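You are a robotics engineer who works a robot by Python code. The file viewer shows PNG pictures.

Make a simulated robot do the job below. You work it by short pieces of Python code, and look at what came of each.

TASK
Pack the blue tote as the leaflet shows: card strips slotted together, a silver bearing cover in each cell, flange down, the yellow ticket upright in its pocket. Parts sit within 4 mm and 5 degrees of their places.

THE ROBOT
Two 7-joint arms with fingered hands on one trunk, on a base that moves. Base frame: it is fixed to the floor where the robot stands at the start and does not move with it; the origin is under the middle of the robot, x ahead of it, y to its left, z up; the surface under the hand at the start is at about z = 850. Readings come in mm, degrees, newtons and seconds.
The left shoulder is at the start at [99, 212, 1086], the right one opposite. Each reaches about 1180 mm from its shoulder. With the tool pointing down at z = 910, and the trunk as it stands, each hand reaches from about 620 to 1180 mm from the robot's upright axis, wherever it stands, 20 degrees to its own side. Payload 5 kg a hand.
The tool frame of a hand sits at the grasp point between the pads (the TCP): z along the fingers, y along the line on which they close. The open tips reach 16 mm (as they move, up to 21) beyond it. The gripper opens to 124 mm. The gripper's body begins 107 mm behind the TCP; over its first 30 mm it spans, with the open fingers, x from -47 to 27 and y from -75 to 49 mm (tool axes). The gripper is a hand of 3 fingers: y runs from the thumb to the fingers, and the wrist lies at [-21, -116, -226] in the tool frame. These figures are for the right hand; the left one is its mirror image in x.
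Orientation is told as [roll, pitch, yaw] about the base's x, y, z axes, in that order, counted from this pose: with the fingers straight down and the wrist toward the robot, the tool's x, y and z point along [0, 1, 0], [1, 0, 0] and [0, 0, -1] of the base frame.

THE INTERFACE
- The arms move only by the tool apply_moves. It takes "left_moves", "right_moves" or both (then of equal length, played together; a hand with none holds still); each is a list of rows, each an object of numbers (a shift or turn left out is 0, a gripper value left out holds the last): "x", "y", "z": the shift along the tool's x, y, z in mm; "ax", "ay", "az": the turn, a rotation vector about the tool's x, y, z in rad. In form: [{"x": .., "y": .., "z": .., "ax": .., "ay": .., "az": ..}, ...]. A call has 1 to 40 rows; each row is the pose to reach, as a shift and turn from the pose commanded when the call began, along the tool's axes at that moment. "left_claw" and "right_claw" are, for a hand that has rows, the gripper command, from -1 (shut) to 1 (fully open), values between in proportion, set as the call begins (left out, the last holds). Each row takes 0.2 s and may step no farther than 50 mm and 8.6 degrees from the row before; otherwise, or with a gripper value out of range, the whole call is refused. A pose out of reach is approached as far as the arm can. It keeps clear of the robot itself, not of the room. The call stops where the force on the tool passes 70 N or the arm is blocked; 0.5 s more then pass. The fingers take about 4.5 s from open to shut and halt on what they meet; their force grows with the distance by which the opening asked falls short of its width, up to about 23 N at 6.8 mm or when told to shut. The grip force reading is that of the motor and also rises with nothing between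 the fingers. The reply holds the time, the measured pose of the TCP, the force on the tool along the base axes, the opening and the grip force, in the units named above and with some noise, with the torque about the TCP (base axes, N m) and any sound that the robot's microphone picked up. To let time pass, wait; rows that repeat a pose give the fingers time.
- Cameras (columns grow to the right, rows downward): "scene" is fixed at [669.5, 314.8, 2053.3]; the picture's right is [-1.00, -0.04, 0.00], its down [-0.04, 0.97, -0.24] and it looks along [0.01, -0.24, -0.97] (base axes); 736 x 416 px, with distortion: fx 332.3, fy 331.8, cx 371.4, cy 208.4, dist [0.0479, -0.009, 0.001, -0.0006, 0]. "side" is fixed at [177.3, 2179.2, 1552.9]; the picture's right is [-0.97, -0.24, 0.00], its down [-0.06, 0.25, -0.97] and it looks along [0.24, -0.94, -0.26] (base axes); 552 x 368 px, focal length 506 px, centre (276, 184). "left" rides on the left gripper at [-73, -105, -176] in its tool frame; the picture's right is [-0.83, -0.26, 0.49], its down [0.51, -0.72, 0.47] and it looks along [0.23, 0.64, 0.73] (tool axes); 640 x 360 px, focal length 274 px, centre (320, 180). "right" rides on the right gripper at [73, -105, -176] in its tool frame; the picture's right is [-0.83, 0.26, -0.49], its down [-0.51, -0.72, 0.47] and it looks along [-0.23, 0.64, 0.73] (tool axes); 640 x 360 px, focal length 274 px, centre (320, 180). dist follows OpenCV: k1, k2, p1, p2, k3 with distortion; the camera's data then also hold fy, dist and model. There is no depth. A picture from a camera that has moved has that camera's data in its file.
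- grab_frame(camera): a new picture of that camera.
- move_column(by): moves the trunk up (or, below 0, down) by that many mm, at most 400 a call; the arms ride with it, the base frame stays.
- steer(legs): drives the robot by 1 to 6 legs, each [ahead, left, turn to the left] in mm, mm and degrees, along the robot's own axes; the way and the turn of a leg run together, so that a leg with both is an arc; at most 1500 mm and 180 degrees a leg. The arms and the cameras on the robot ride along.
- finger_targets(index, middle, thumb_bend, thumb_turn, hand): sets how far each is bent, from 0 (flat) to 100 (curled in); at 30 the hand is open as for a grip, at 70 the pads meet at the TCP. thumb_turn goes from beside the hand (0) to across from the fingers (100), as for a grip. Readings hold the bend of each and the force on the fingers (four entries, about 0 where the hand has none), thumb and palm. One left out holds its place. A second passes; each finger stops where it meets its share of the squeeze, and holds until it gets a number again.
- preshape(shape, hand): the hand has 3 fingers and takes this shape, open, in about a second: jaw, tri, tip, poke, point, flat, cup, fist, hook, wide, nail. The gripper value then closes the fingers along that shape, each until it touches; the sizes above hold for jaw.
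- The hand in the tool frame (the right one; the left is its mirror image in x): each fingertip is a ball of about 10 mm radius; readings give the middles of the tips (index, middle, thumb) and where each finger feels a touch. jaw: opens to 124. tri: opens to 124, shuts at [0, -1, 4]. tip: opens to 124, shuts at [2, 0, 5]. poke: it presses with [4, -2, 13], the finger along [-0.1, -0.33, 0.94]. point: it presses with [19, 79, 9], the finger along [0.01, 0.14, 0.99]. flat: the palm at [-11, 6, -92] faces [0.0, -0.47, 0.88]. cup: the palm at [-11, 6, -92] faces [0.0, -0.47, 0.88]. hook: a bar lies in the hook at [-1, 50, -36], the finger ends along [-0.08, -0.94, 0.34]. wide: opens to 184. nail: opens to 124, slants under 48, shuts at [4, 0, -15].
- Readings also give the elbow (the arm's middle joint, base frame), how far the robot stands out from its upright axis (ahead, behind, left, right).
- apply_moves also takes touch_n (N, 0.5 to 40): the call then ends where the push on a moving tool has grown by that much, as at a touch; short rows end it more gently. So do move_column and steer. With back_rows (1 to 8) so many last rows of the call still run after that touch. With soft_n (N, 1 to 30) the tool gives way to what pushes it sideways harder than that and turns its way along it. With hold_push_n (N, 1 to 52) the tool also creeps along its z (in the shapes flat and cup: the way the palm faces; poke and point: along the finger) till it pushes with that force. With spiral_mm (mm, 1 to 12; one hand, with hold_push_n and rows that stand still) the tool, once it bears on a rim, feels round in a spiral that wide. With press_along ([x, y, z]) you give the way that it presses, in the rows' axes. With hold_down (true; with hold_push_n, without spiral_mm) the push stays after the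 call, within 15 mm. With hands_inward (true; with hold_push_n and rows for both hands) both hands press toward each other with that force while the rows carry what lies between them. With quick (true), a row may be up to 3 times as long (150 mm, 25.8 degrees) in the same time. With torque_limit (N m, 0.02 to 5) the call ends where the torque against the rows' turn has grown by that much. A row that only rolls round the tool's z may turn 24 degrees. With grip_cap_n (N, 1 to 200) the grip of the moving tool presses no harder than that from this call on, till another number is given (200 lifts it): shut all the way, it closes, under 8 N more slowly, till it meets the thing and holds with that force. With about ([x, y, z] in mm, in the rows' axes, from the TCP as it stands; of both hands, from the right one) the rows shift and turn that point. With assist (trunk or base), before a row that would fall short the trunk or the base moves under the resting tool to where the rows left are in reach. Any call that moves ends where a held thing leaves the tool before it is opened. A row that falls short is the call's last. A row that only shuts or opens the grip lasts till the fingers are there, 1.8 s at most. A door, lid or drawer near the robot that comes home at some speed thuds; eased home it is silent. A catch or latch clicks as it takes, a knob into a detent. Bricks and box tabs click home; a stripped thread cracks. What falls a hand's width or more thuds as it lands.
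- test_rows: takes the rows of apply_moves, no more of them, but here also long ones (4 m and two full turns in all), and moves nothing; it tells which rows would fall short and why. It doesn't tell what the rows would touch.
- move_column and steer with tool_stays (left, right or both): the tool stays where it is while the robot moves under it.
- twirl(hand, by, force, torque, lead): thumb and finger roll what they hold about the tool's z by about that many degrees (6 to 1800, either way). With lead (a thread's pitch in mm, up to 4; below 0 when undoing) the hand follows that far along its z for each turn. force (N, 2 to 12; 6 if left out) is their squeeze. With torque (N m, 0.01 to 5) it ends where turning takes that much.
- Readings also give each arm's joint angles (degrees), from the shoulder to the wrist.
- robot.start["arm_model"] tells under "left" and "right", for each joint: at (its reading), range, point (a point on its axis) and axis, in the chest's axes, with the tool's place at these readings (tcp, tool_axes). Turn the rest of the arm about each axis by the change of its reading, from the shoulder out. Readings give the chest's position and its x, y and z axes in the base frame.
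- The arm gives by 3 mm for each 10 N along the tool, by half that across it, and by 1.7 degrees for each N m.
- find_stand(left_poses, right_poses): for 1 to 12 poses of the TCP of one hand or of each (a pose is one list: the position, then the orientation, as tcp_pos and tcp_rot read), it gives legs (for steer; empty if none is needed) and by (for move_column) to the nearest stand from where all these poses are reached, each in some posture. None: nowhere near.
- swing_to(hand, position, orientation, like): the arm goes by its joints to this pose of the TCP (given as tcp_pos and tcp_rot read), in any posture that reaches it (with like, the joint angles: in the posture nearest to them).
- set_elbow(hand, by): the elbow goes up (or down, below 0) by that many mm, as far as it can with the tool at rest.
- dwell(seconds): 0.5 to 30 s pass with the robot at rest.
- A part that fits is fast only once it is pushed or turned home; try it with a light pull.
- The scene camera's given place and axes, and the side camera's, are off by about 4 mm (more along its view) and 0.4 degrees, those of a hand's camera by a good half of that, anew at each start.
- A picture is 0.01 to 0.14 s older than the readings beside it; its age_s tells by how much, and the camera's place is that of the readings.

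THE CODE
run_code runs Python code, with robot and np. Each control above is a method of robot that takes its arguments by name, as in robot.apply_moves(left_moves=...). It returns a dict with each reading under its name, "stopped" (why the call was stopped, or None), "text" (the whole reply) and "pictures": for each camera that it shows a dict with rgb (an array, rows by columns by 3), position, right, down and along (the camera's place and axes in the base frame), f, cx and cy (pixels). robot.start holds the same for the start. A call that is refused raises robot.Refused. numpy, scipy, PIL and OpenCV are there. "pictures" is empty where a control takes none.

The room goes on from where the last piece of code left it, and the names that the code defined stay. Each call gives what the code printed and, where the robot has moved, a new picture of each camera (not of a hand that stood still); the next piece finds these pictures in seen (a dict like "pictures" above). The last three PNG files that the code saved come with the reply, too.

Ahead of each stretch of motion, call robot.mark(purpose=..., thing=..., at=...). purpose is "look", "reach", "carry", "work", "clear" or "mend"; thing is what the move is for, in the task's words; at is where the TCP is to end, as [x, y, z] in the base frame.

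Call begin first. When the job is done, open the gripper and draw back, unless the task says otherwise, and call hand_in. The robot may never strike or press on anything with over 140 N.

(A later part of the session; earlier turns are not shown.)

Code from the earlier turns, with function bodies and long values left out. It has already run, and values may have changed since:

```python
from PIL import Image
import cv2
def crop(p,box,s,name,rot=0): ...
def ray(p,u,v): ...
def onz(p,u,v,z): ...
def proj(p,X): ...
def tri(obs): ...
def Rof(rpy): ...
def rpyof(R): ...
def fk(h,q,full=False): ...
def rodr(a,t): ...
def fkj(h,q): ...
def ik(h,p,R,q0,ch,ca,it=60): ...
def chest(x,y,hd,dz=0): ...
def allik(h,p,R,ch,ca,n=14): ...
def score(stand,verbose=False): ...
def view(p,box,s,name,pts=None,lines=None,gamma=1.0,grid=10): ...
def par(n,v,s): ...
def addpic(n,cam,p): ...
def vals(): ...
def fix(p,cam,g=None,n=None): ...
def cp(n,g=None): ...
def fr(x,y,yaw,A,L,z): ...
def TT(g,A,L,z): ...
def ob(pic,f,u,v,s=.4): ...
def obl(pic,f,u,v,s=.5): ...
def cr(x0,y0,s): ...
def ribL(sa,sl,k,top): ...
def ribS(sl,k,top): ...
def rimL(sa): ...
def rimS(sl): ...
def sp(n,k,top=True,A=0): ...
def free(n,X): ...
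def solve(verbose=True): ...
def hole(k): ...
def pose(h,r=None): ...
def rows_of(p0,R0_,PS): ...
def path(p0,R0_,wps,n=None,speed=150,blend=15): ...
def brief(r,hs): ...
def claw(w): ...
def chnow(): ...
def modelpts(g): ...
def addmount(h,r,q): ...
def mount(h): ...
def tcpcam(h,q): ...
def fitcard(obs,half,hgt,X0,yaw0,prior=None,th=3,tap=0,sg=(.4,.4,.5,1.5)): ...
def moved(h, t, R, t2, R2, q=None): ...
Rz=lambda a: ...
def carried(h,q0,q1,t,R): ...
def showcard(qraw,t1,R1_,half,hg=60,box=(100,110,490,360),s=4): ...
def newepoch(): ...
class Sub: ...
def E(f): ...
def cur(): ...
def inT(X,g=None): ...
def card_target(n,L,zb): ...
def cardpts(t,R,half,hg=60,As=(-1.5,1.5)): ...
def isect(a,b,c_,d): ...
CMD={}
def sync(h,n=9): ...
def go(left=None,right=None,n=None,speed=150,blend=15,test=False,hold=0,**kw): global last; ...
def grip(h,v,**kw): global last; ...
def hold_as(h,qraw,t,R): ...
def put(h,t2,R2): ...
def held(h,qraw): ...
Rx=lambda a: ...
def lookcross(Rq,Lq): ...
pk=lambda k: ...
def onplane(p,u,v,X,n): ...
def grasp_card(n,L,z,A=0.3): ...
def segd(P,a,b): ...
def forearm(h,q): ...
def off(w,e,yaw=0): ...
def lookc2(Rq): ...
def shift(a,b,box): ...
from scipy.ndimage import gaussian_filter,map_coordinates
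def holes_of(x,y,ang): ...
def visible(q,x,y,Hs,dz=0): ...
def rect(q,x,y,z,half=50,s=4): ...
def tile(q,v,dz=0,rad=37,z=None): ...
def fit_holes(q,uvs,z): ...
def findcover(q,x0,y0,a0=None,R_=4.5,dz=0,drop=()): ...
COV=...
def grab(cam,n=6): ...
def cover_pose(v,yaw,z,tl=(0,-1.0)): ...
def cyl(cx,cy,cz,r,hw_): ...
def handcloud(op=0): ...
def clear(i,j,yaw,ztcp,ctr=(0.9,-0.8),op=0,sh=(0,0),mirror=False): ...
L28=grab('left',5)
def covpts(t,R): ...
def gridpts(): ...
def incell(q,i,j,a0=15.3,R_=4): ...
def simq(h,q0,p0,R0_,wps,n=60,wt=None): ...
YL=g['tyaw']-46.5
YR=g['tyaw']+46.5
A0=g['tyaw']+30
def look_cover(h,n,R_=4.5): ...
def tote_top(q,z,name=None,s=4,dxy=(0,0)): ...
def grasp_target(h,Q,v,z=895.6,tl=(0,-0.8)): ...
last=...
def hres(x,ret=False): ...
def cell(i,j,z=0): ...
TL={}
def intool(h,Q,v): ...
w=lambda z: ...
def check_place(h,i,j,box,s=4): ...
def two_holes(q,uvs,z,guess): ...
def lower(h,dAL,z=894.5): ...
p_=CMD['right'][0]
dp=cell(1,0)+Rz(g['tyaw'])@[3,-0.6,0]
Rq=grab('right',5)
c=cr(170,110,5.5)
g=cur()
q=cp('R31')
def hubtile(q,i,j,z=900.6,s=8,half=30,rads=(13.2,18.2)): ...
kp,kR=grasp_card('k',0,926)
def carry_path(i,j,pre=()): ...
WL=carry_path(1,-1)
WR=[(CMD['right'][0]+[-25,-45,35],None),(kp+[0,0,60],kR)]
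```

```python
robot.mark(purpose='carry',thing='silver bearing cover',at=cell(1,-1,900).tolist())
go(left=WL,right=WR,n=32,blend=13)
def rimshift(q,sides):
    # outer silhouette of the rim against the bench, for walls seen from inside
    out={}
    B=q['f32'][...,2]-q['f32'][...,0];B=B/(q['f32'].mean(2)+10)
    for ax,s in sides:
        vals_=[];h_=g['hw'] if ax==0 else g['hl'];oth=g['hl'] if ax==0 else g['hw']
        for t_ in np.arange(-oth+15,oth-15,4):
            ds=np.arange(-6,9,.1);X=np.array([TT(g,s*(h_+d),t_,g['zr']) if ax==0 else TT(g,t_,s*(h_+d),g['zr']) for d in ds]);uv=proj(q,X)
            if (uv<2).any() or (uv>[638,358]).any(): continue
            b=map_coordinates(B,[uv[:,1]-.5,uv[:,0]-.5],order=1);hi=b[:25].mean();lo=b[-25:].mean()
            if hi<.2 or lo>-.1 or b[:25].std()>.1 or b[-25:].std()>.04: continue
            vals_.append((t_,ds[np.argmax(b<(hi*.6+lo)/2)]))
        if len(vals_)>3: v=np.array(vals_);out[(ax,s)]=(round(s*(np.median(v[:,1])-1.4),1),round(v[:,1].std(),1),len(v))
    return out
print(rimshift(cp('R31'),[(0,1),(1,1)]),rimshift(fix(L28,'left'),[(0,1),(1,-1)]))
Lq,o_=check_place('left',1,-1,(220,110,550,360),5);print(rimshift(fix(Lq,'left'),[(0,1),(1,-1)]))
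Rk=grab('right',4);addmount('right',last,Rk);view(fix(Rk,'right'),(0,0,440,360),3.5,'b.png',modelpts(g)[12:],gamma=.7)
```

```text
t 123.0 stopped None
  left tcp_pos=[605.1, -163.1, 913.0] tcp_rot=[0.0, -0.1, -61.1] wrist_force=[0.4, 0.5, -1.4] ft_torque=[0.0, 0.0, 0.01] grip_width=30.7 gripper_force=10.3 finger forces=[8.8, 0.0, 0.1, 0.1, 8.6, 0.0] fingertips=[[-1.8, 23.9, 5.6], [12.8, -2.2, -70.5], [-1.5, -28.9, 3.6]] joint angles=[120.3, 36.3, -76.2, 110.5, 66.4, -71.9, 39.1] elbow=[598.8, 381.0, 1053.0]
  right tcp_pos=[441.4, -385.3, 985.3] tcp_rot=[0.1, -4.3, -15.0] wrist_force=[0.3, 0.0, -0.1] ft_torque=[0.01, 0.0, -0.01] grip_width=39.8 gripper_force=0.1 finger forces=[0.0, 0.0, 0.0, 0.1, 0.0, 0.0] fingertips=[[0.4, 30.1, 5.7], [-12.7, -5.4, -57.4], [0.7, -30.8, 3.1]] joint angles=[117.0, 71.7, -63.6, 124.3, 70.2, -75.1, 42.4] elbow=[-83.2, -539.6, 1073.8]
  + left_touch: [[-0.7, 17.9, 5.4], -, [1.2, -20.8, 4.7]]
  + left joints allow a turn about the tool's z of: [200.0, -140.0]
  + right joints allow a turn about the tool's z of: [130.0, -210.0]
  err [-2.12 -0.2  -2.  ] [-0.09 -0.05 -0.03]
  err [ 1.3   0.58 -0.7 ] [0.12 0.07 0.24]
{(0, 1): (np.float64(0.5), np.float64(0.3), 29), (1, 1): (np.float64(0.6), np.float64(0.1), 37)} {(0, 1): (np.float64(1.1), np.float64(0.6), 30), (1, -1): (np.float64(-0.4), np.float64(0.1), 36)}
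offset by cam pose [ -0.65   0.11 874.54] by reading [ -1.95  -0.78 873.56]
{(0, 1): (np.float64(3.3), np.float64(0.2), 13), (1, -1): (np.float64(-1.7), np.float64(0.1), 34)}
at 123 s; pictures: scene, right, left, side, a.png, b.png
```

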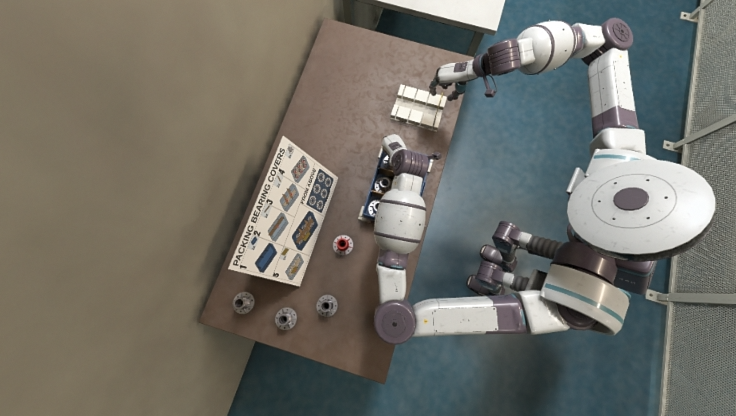

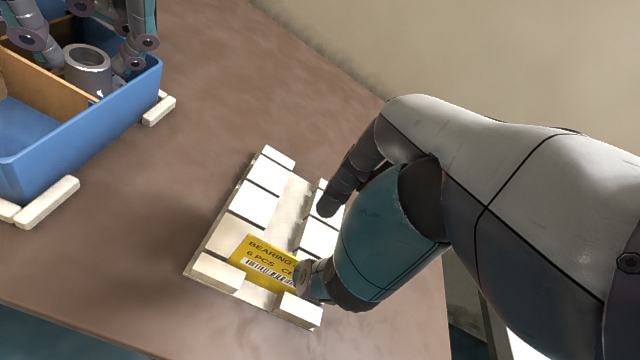

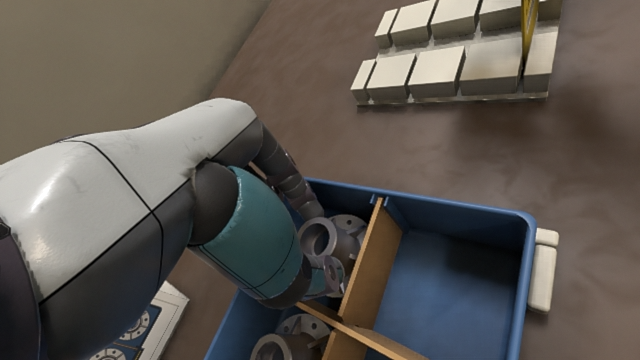

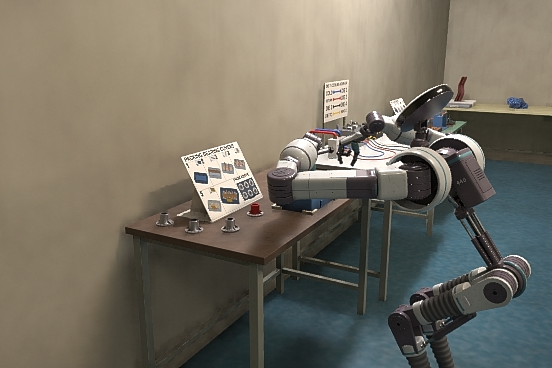

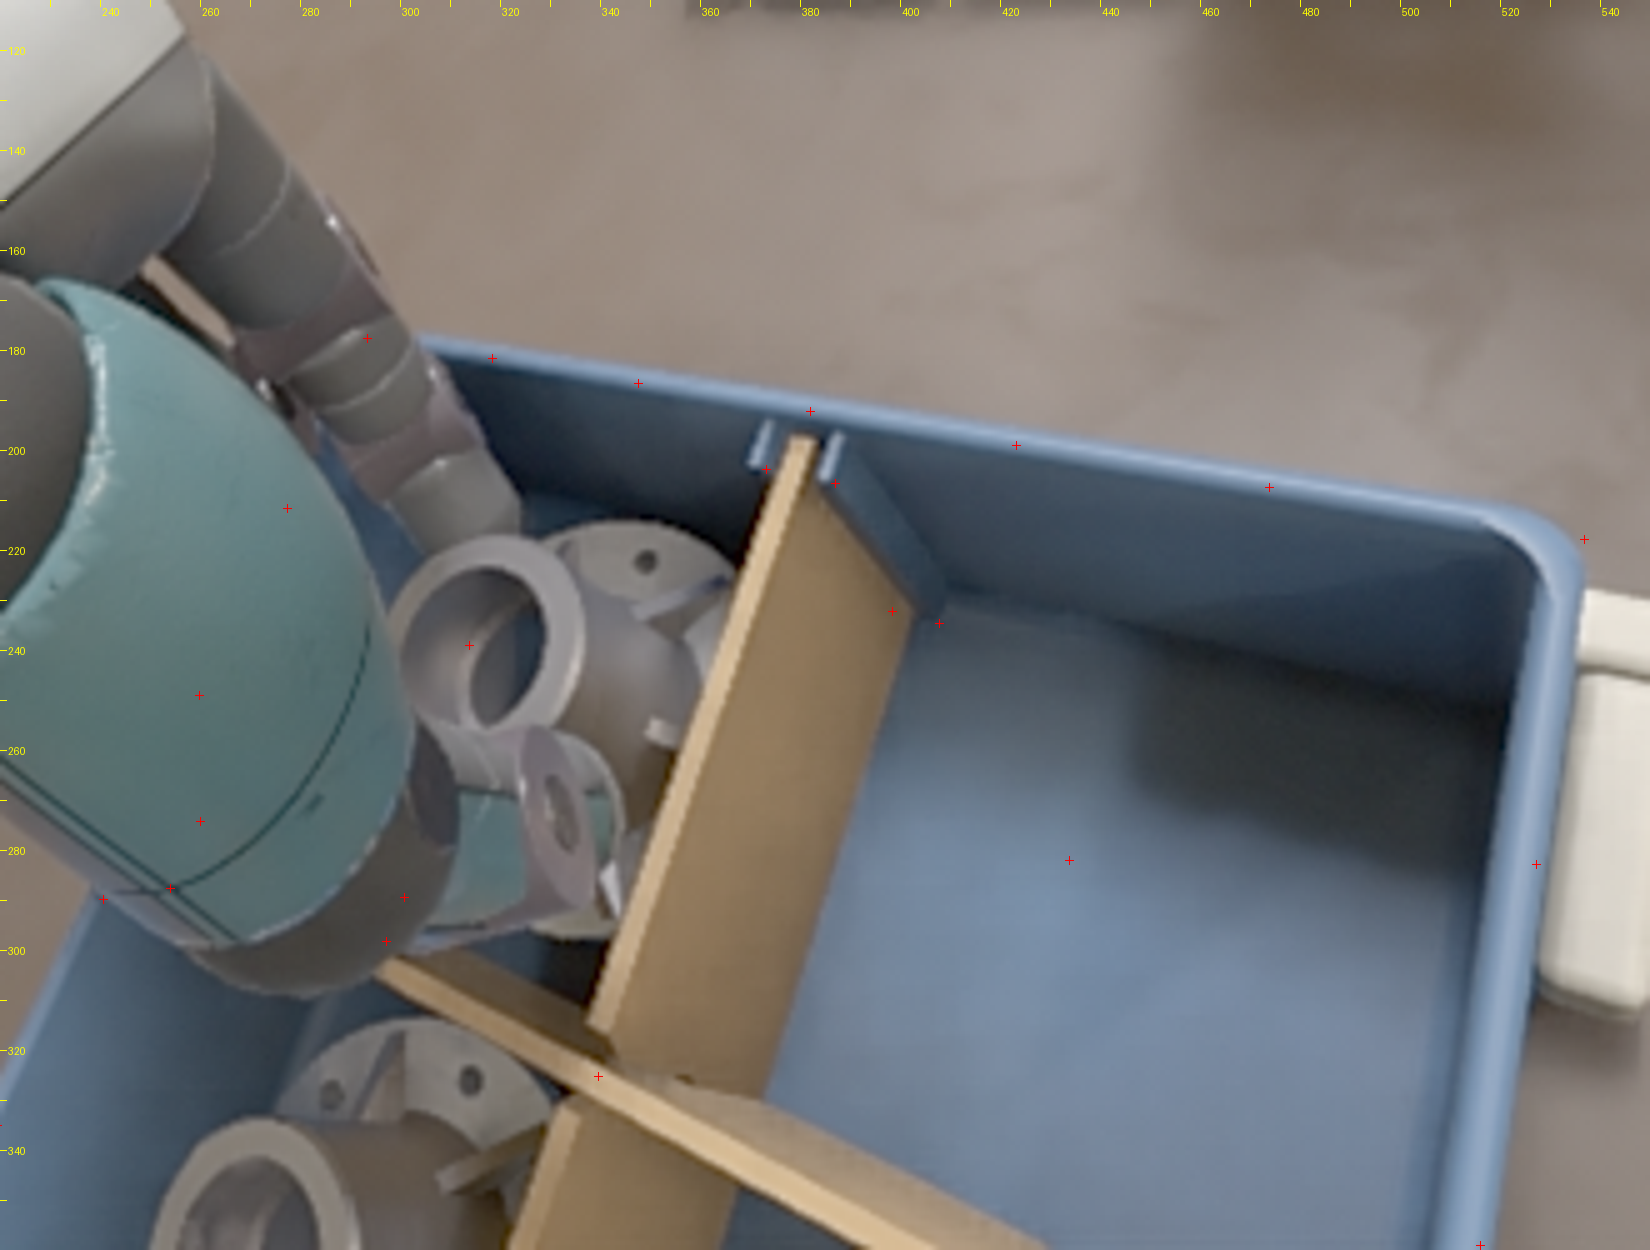

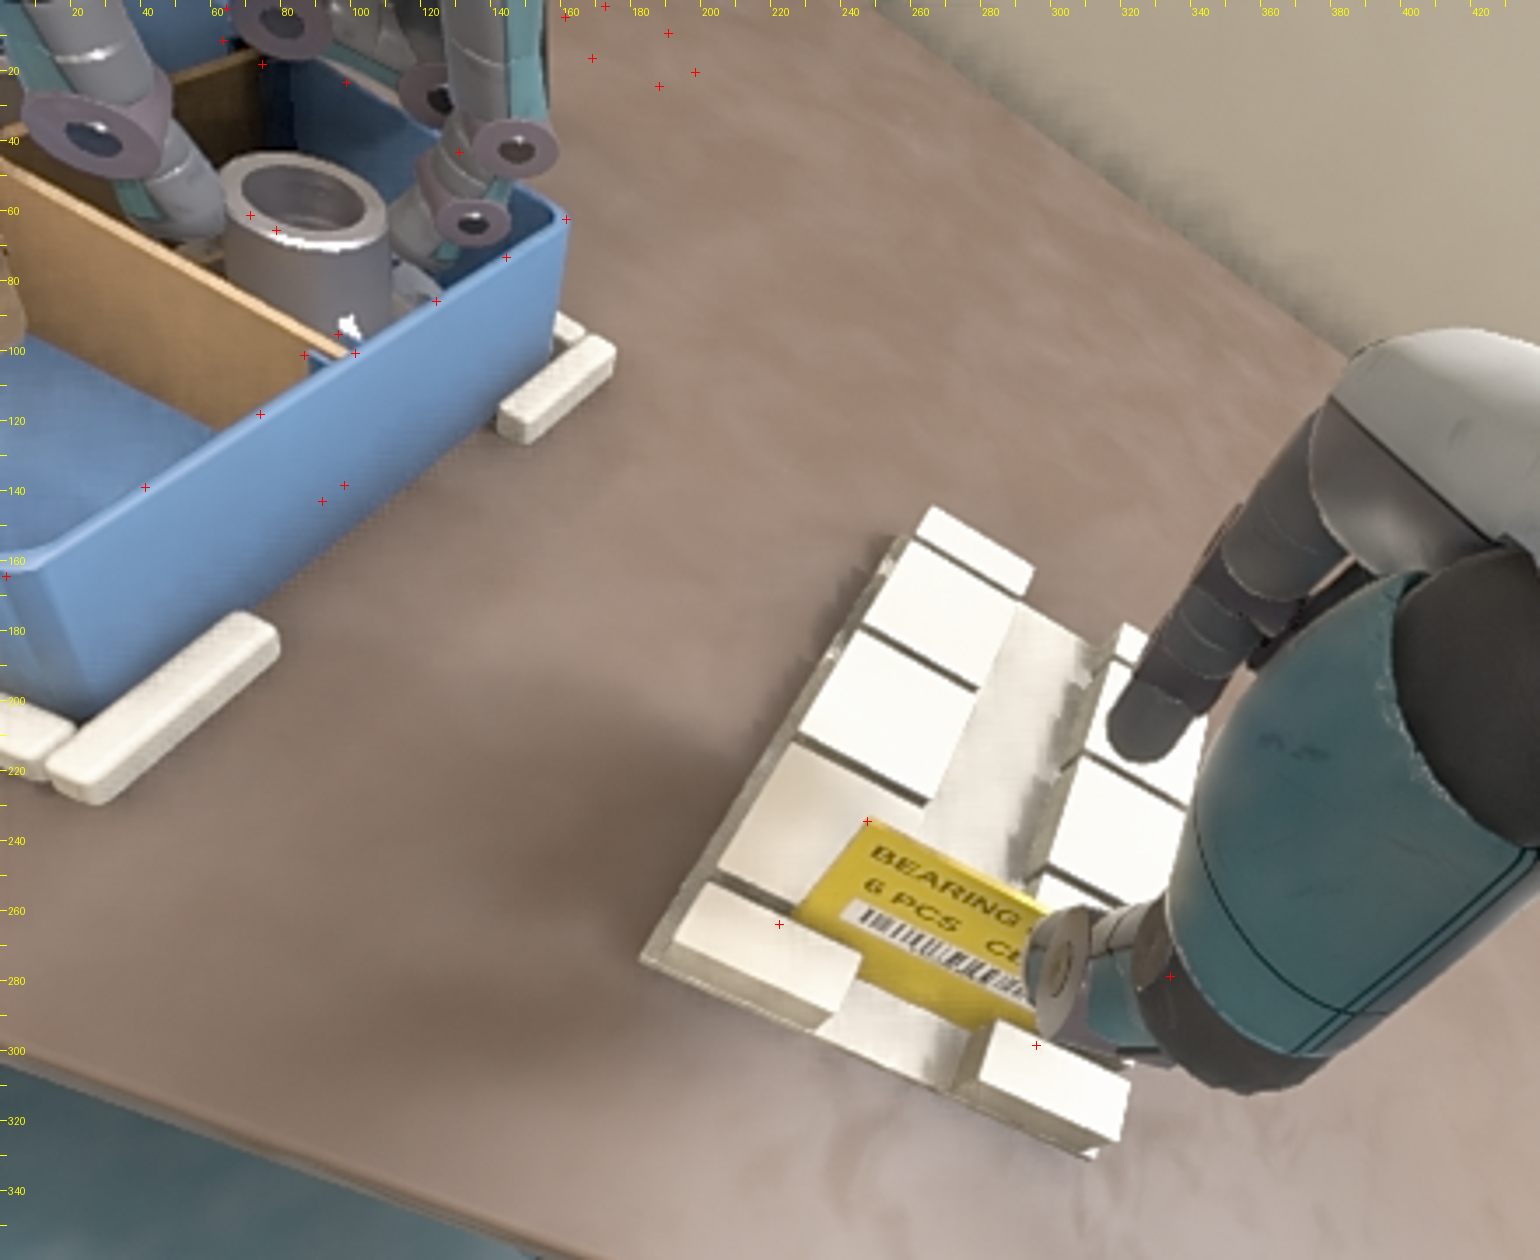

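```python
c=cr(220,110,5);q=fix(Lq,'left')
print('first cover',two_holes(q,[c(331,1097),c(470,1081)],860,cell(1,0)),'crossing',inT(onz(q,*c(586,1070),913.6)),'ribs',inT((onz(q,*c(755,467),g['zt'])+onz(q,*c(826,481),g['zt']))/2))
_=lower('left',(2.0,-0.9),896.5)
Lq,o_=check_place('left',1,-1,(220,110,550,360),5);print(rimshift(fix(Lq,'left'),[(0,1),(1,-1)]))
Image.fromarray(hubtile(fix(Lq,'left'),1,-1)).save('b.png')
```

```text
first cover (array([48.83,  0.36]), np.float64(-1.4854982298874795), np.float64(29.181592250906927)) crossing [  1.99 -45.71 913.6 ] ribs [   1.7  -129.29  915.26]
t 124.7 stopped stopped in row 6 (left hand): the force on the tool changed by as much as was asked; the commanded pose now lies on the row's line, as far along as the tool got
  left tcp_pos=[608.0, -163.8, 900.9] tcp_rot=[0.0, 0.0, -61.1] wrist_force=[-0.2, 0.0, -0.8] ft_torque=[0.04, -0.03, 0.0] grip_width=30.7 gripper_force=10.1 finger forces=[9.0, 0.1, 0.1, 0.0, 8.8, 0.1] fingertips=[[-1.8, 23.9, 5.6], [12.8, -2.2, -70.5], [-1.5, -28.9, 3.6]] joint angles=[119.7, 36.4, -77.2, 110.3, 65.5, -70.8, 39.2] elbow=[600.6, 385.8, 1049.8]
  + left_touch: [[-0.9, 17.6, 5.0], -, [0.5, -20.7, 3.7]]
  + left joints allow a turn about the tool's z of: [200.0, -140.0]
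  + stopped in row 6 (left hand): the force on the tool changed by as much as was asked; the commanded pose now lies on the row's line, as far along as the tool got
left cmd-meas [ 0.38 -0.8   0.05] [-0.08 -0.01 -0.1 ] rms 0.4405129907050462
offset by cam pose [  1.26   0.23 859.82] by reading [  0.99  -0.68 861.46]
{(0, 1): (np.float64(1.4), np.float64(0.3), 13), (1, -1): (np.float64(-0.4), np.float64(0.1), 33)}
at 125 s; pictures: scene, left, side, a.png, b.png
```

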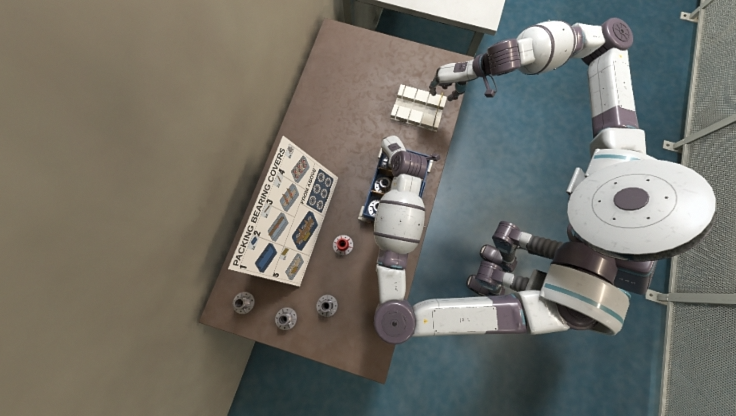

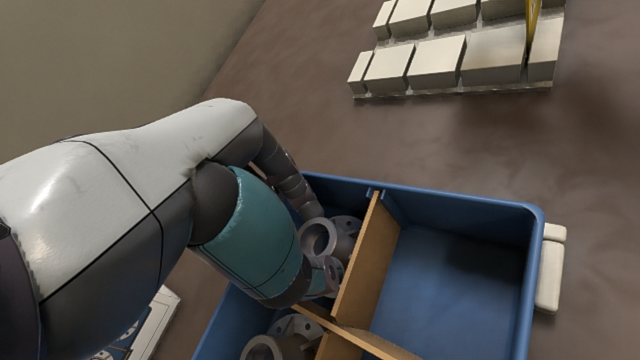

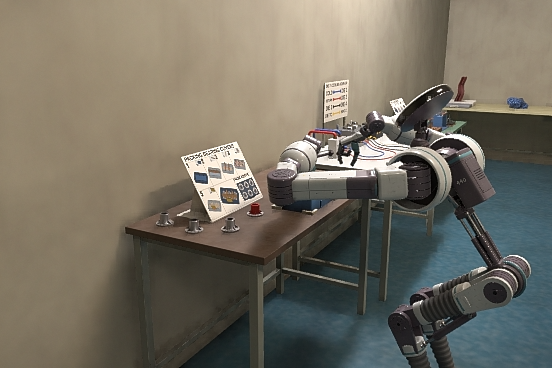

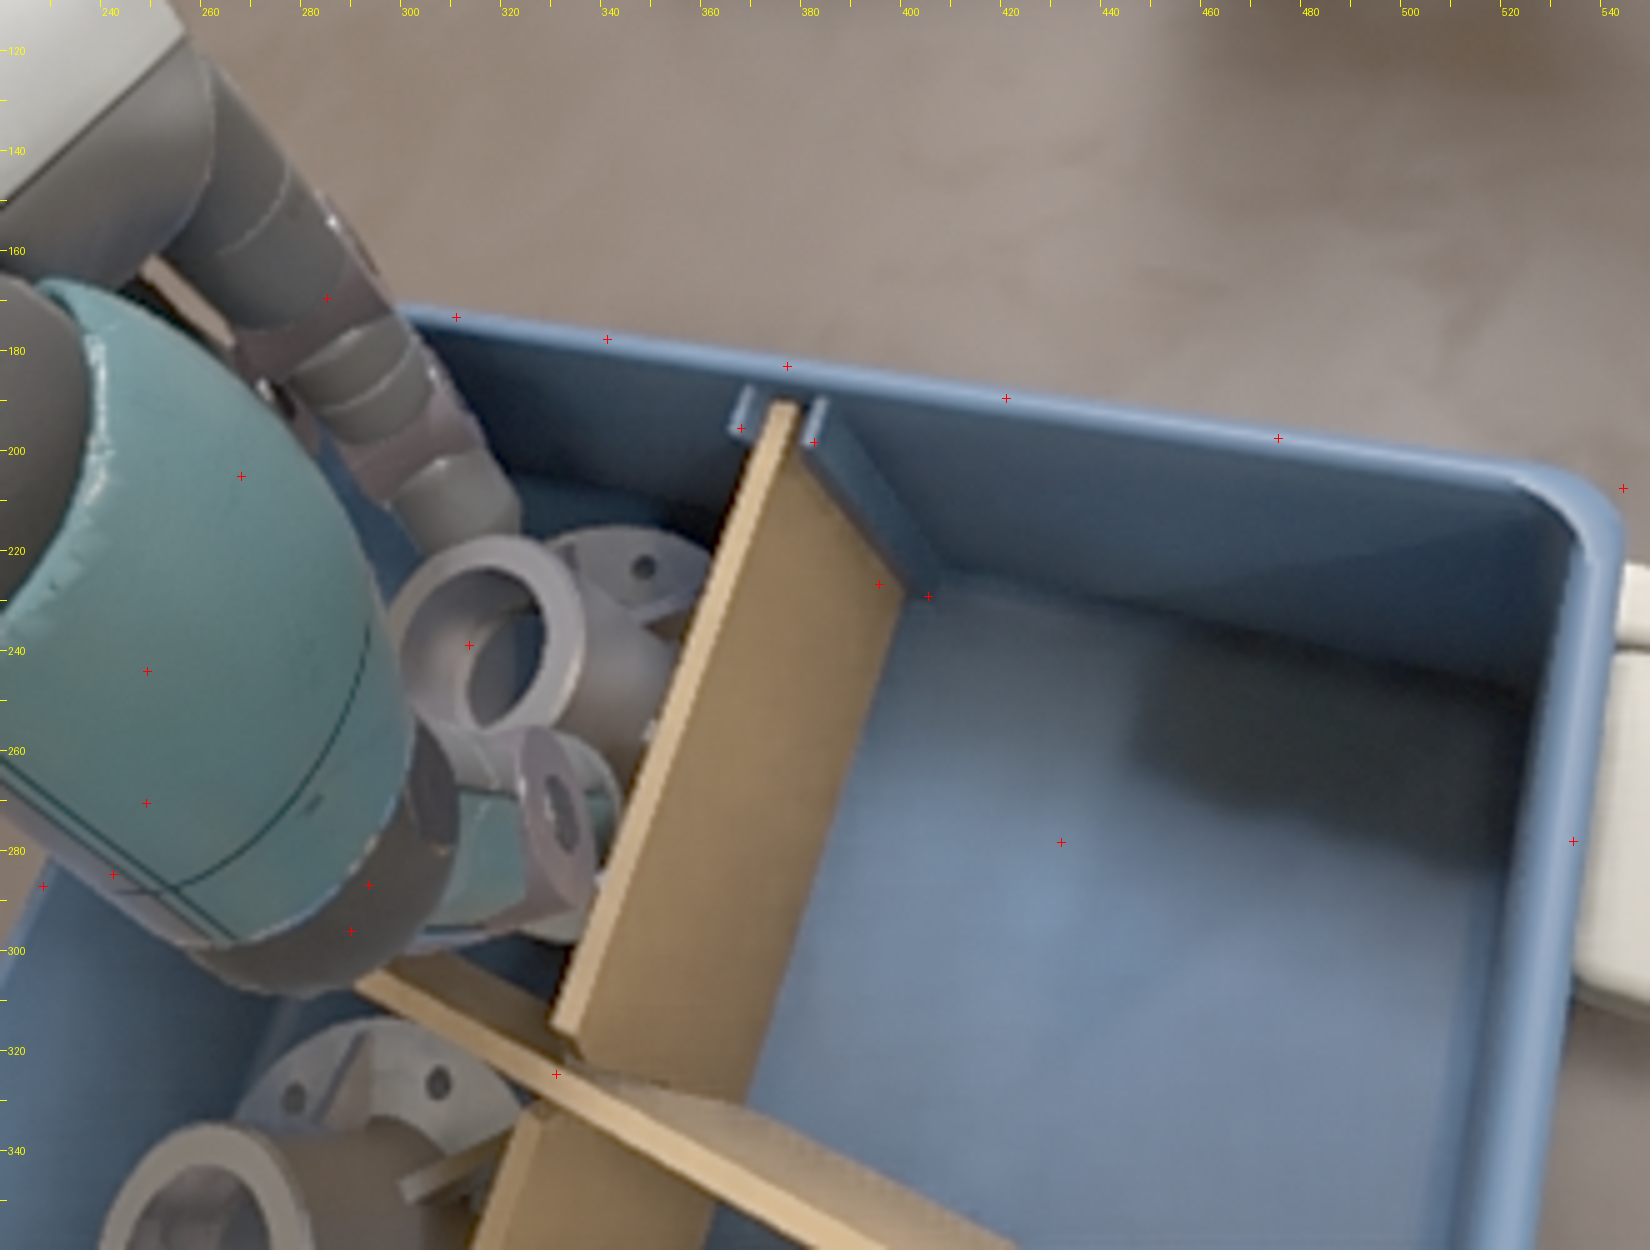

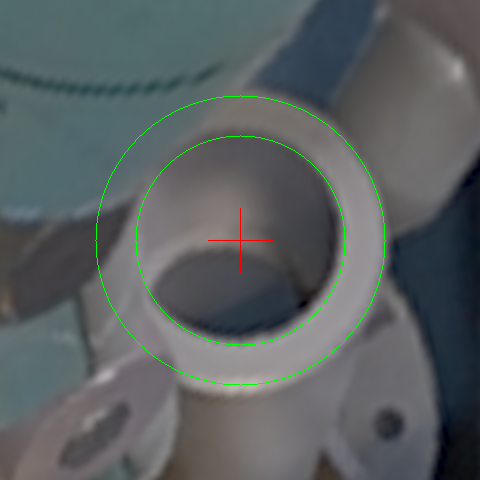

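```python
def to_cover(n,yaw,pre=(),nrows=20):
    p_=CMD['left'][0]
    W=[(p_+[0,0,75],None)]+list(pre)+[cover_pose(COV[n],yaw,975),cover_pose(COV[n],yaw,940)]
    q2,els,e_=simq('left',last['left_joint angles'],*CMD['left'],W+[cover_pose(COV[n],yaw,895)]);print('sim',q2,els[:,2].min(),els[-1],e_)
    assert els[:,2].min()>1000 and e_<1
    robot.mark(purpose='reach',thing='silver bearing cover',at=[float(COV[n][0]),float(COV[n][1]),896.])
    go(left=W,n=nrows,blend=14)
    Q,v,t1=look_cover('left',n);addmount('left',last,Q);Image.fromarray(t1).save('a.png');return Q,v
robot.mark(purpose='clear',thing='silver bearing cover',at=cell(1,-1,975).tolist())
grip('left',claw(40))
Lc,vc=to_cover('c',YL+COV['c'][2]-A0)
SC=grab('scene',8);_=tote_top(fix(SC,'scene'),900.6,'b.png')
```

```text
t 126.3 stopped None
  left tcp_pos=[607.9, -163.7, 901.0] tcp_rot=[0.0, -0.1, -61.1] wrist_force=[1.0, -0.5, 0.7] ft_torque=[0.01, -0.02, 0.03] grip_width=38.4 gripper_force=0.0 finger forces=[0.0, 0.0, 0.0, 0.0, 0.0, 0.0] fingertips=[[-0.6, 29.6, 4.6], [12.0, -5.0, -59.7], [-0.2, -31.7, 4.0]] joint angles=[119.7, 36.4, -77.1, 110.3, 65.4, -70.7, 39.2] elbow=[600.6, 385.8, 1049.8]
  + left_mean force: [0.13, -0.11, -0.05]
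  + right_mean force: [0.15, 0.07, -0.05]
  + left joints allow a turn about the tool's z of: [200.0, -140.0]
sim [110.09  80.53 -67.18  90.15 111.68 -68.69 -42.73] 1048.6892879028646 [ 423.02  699.18 1068.45] 3.0909434035158215e-08
t 130.6 stopped None
  left tcp_pos=[817.1, 365.7, 941.8] tcp_rot=[0.0, 0.2, -73.7] wrist_force=[-0.6, 0.5, -0.4] ft_torque=[-0.02, 0.01, -0.01] grip_width=38.4 gripper_force=0.1 finger forces=[0.0, 0.0, 0.1, 0.0, 0.1, 0.0] fingertips=[[-1.0, 29.9, 4.3], [12.3, -4.0, -57.2], [-0.2, -31.7, 4.0]] joint angles=[112.3, 79.9, -63.8, 89.8, 110.8, -73.7, -40.1] elbow=[426.2, 696.4, 1074.5]
  + left joints allow a turn about the tool's z of: [130.0, -200.0]
  err [-0.38  0.66  1.8 ] [0.19 0.06 0.1 ]
left c [815.66 367.21   2.09] [0.   0.56 0.84 0.87 0.74 0.  ] in tool [ 0.11 -1.03 43.57] cam-cmd [-1.67  1.05  0.67]
at 131 s; pictures: scene, left, side, a.png, b.png
```

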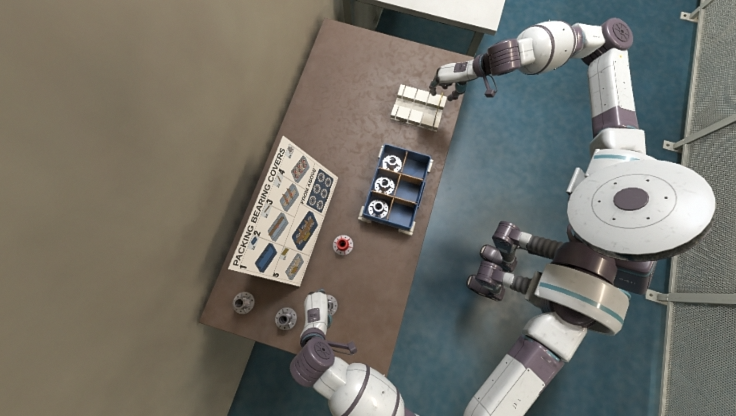

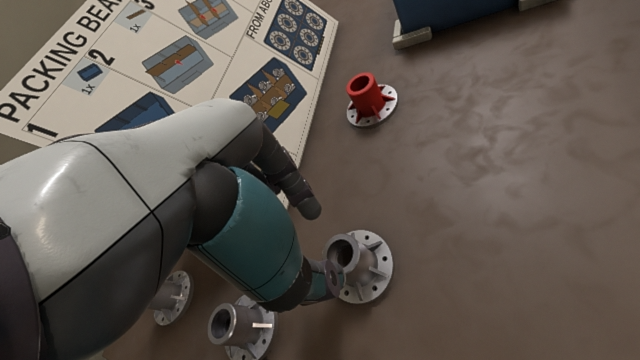

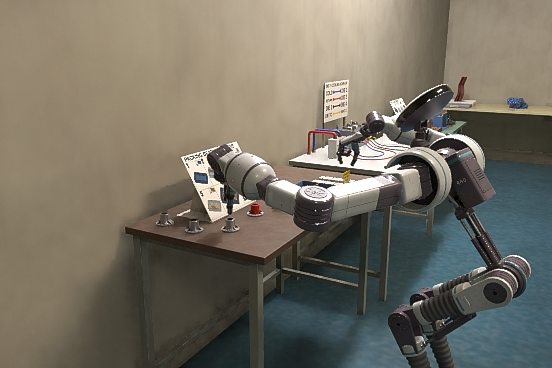

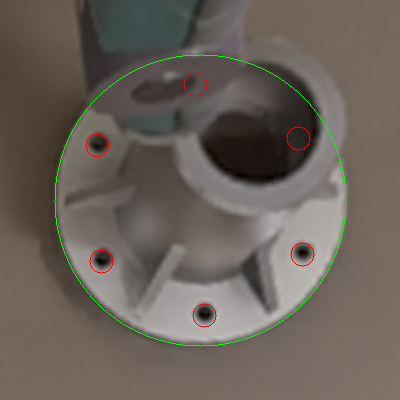

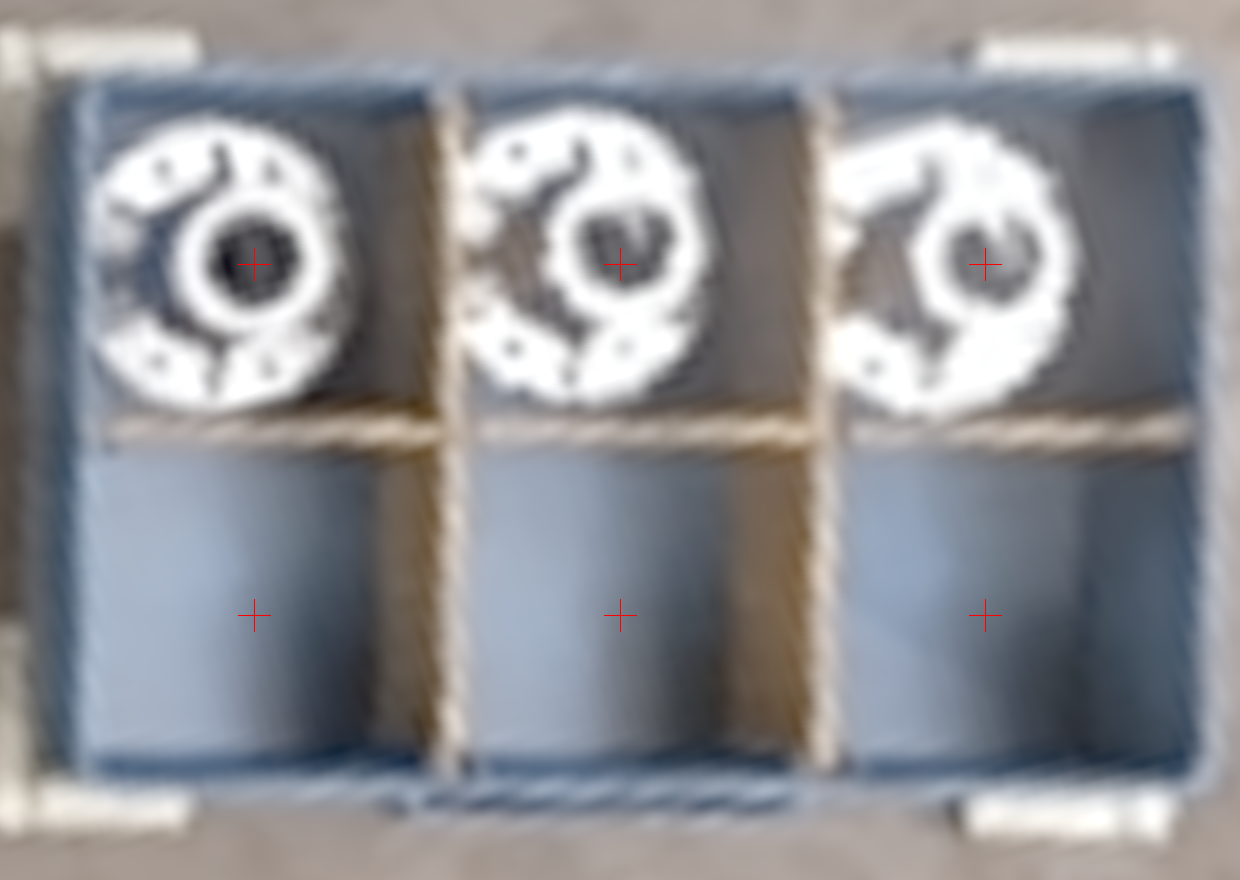

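```python
def pick(n,Q,v):
    wl=grasp_target('left',Q,v)
    go(left=[(wl[0]+[0,0,25],wl[1]),wl],n=8,blend=3,left_claw=claw(54))
    Q2,v2,t1=look_cover('left',n)
    assert np.linalg.norm(v2[:2]-tcpcam('left',Q2)[0][:2])<3.5
    grip('left',-1,grip_cap_n=10)
    Q2,v2,t1=look_cover('left',n);Image.fromarray(t1).save('c.png');TL['left']=intool('left',Q2,v2)
    assert 28<last['left_grip_width']<37 and np.linalg.norm(TL['left'][:2])<4
    return v2
def bring(i,j,pre=(),n=28):
    W=carry_path(i,j,pre);q2,els,e_=simq('left',last['left_joint angles'],*CMD['left'],W);print('sim',q2,els[:,2].min(),els[-1],e_)
    assert els[:,2].min()>1000 and e_<1
    robot.mark(purpose='carry',thing='silver bearing cover',at=cell(i,j,900).tolist())
    go(left=W,n=n,blend=13)
v2=pick('c',Lc,vc);bring(-1,-1)
Lq,o_=check_place('left',-1,-1,(150,90,480,360),5);print(rimshift(fix(Lq,'left'),[(0,1),(1,-1)]))
Rk=grab('right',4);view(fix(Rk,'right'),(0,0,200,200),6,'b.png',modelpts(g)[23:],gamma=.7)
```

```text
t 132.6 stopped None
  left tcp_pos=[815.3, 365.9, 894.9] tcp_rot=[0.1, 0.2, -73.6] wrist_force=[0.0, -0.1, 0.6] ft_torque=[-0.02, -0.02, 0.02] grip_width=50.6 gripper_force=0.0 finger forces=[0.0, 0.0, 0.0, 0.0, 0.0, 0.0] fingertips=[[-0.1, 37.3, 4.7], [12.3, -4.0, -57.2], [0.2, -37.9, 4.1]] joint angles=[107.9, 80.6, -64.6, 90.5, 111.1, -68.9, -42.2] elbow=[420.0, 700.9, 1064.5]
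  + left joints allow a turn about the tool's z of: [130.0, -200.0]
  err [-2.22  0.5   0.55] [ 0.22 -0.04  0.2 ]
left c [817.13 366.21   2.34] [-0.    0.03  0.67  0.9   0.64  0.  ] in tool [ 0.33  0.15 -2.04] cam-cmd [-0.75  0.87  0.71]
t 134.1 stopped None
  left tcp_pos=[815.4, 365.9, 894.9] tcp_rot=[0.1, 0.2, -73.6] wrist_force=[-0.7, -1.0, 0.3] ft_torque=[0.0, -0.02, 0.0] grip_width=31.4 gripper_force=9.7 finger forces=[9.7, 0.1, 0.0, 0.0, 10.1, 0.0] fingertips=[[-1.5, 24.3, 4.4], [11.8, -3.3, -63.2], [0.1, -28.4, 2.7]] joint angles=[107.9, 80.6, -64.6, 90.5, 111.0, -68.9, -42.2] elbow=[420.0, 700.9, 1064.5]
  + left_mean force: [0.17, -0.12, 0.11]
  + left_touch: [[-0.1, 18.4, 4.6], -, [-0.2, -20.1, 3.7]]
  + right_mean force: [0.02, 0.06, -0.01]
  + left joints allow a turn about the tool's z of: [130.0, -200.0]
left c [816.48 367.13   2.13] [-0.    0.02  0.61  0.94  0.66  0.  ] in tool [-0.17 -0.98 -2.04] cam-cmd [-0.59  0.84  0.71]
sim [119.97  37.31 -75.64 122.12  63.81 -76.71  48.98] 1050.9248953028707 [ 597.25  391.24 1050.92] 4.007945407372649e-08
t 140.1 stopped None
  left tcp_pos=[524.4, -140.7, 915.2] tcp_rot=[0.2, 0.0, -61.3] wrist_force=[0.8, -0.1, -1.4] ft_torque=[0.0, 0.02, -0.02] grip_width=30.8 gripper_force=10.3 finger forces=[9.1, 0.0, 0.0, 0.1, 9.4, 0.0] fingertips=[[-1.4, 23.6, 4.9], [12.1, -2.2, -71.1], [0.3, -28.3, 3.9]] joint angles=[121.0, 37.5, -77.1, 122.0, 64.2, -75.6, 49.2] elbow=[595.7, 394.7, 1059.4]
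  + left_touch: [[0.5, 17.5, 4.7], -, [-0.5, -20.5, 3.8]]
  + left joints allow a turn about the tool's z of: [210.0, -150.0]
  err [ 1.24 -0.95  0.2 ] [ 0.1  -0.18 -0.23]
offset by cam pose [  1.32  -0.68 877.  ] by reading [  1.54  -0.51 876.64]
{(1, -1): (np.float64(-3.3), np.float64(0.4), 16)}
at 140 s; pictures: scene, left, side, c.png, a.png, b.png
```

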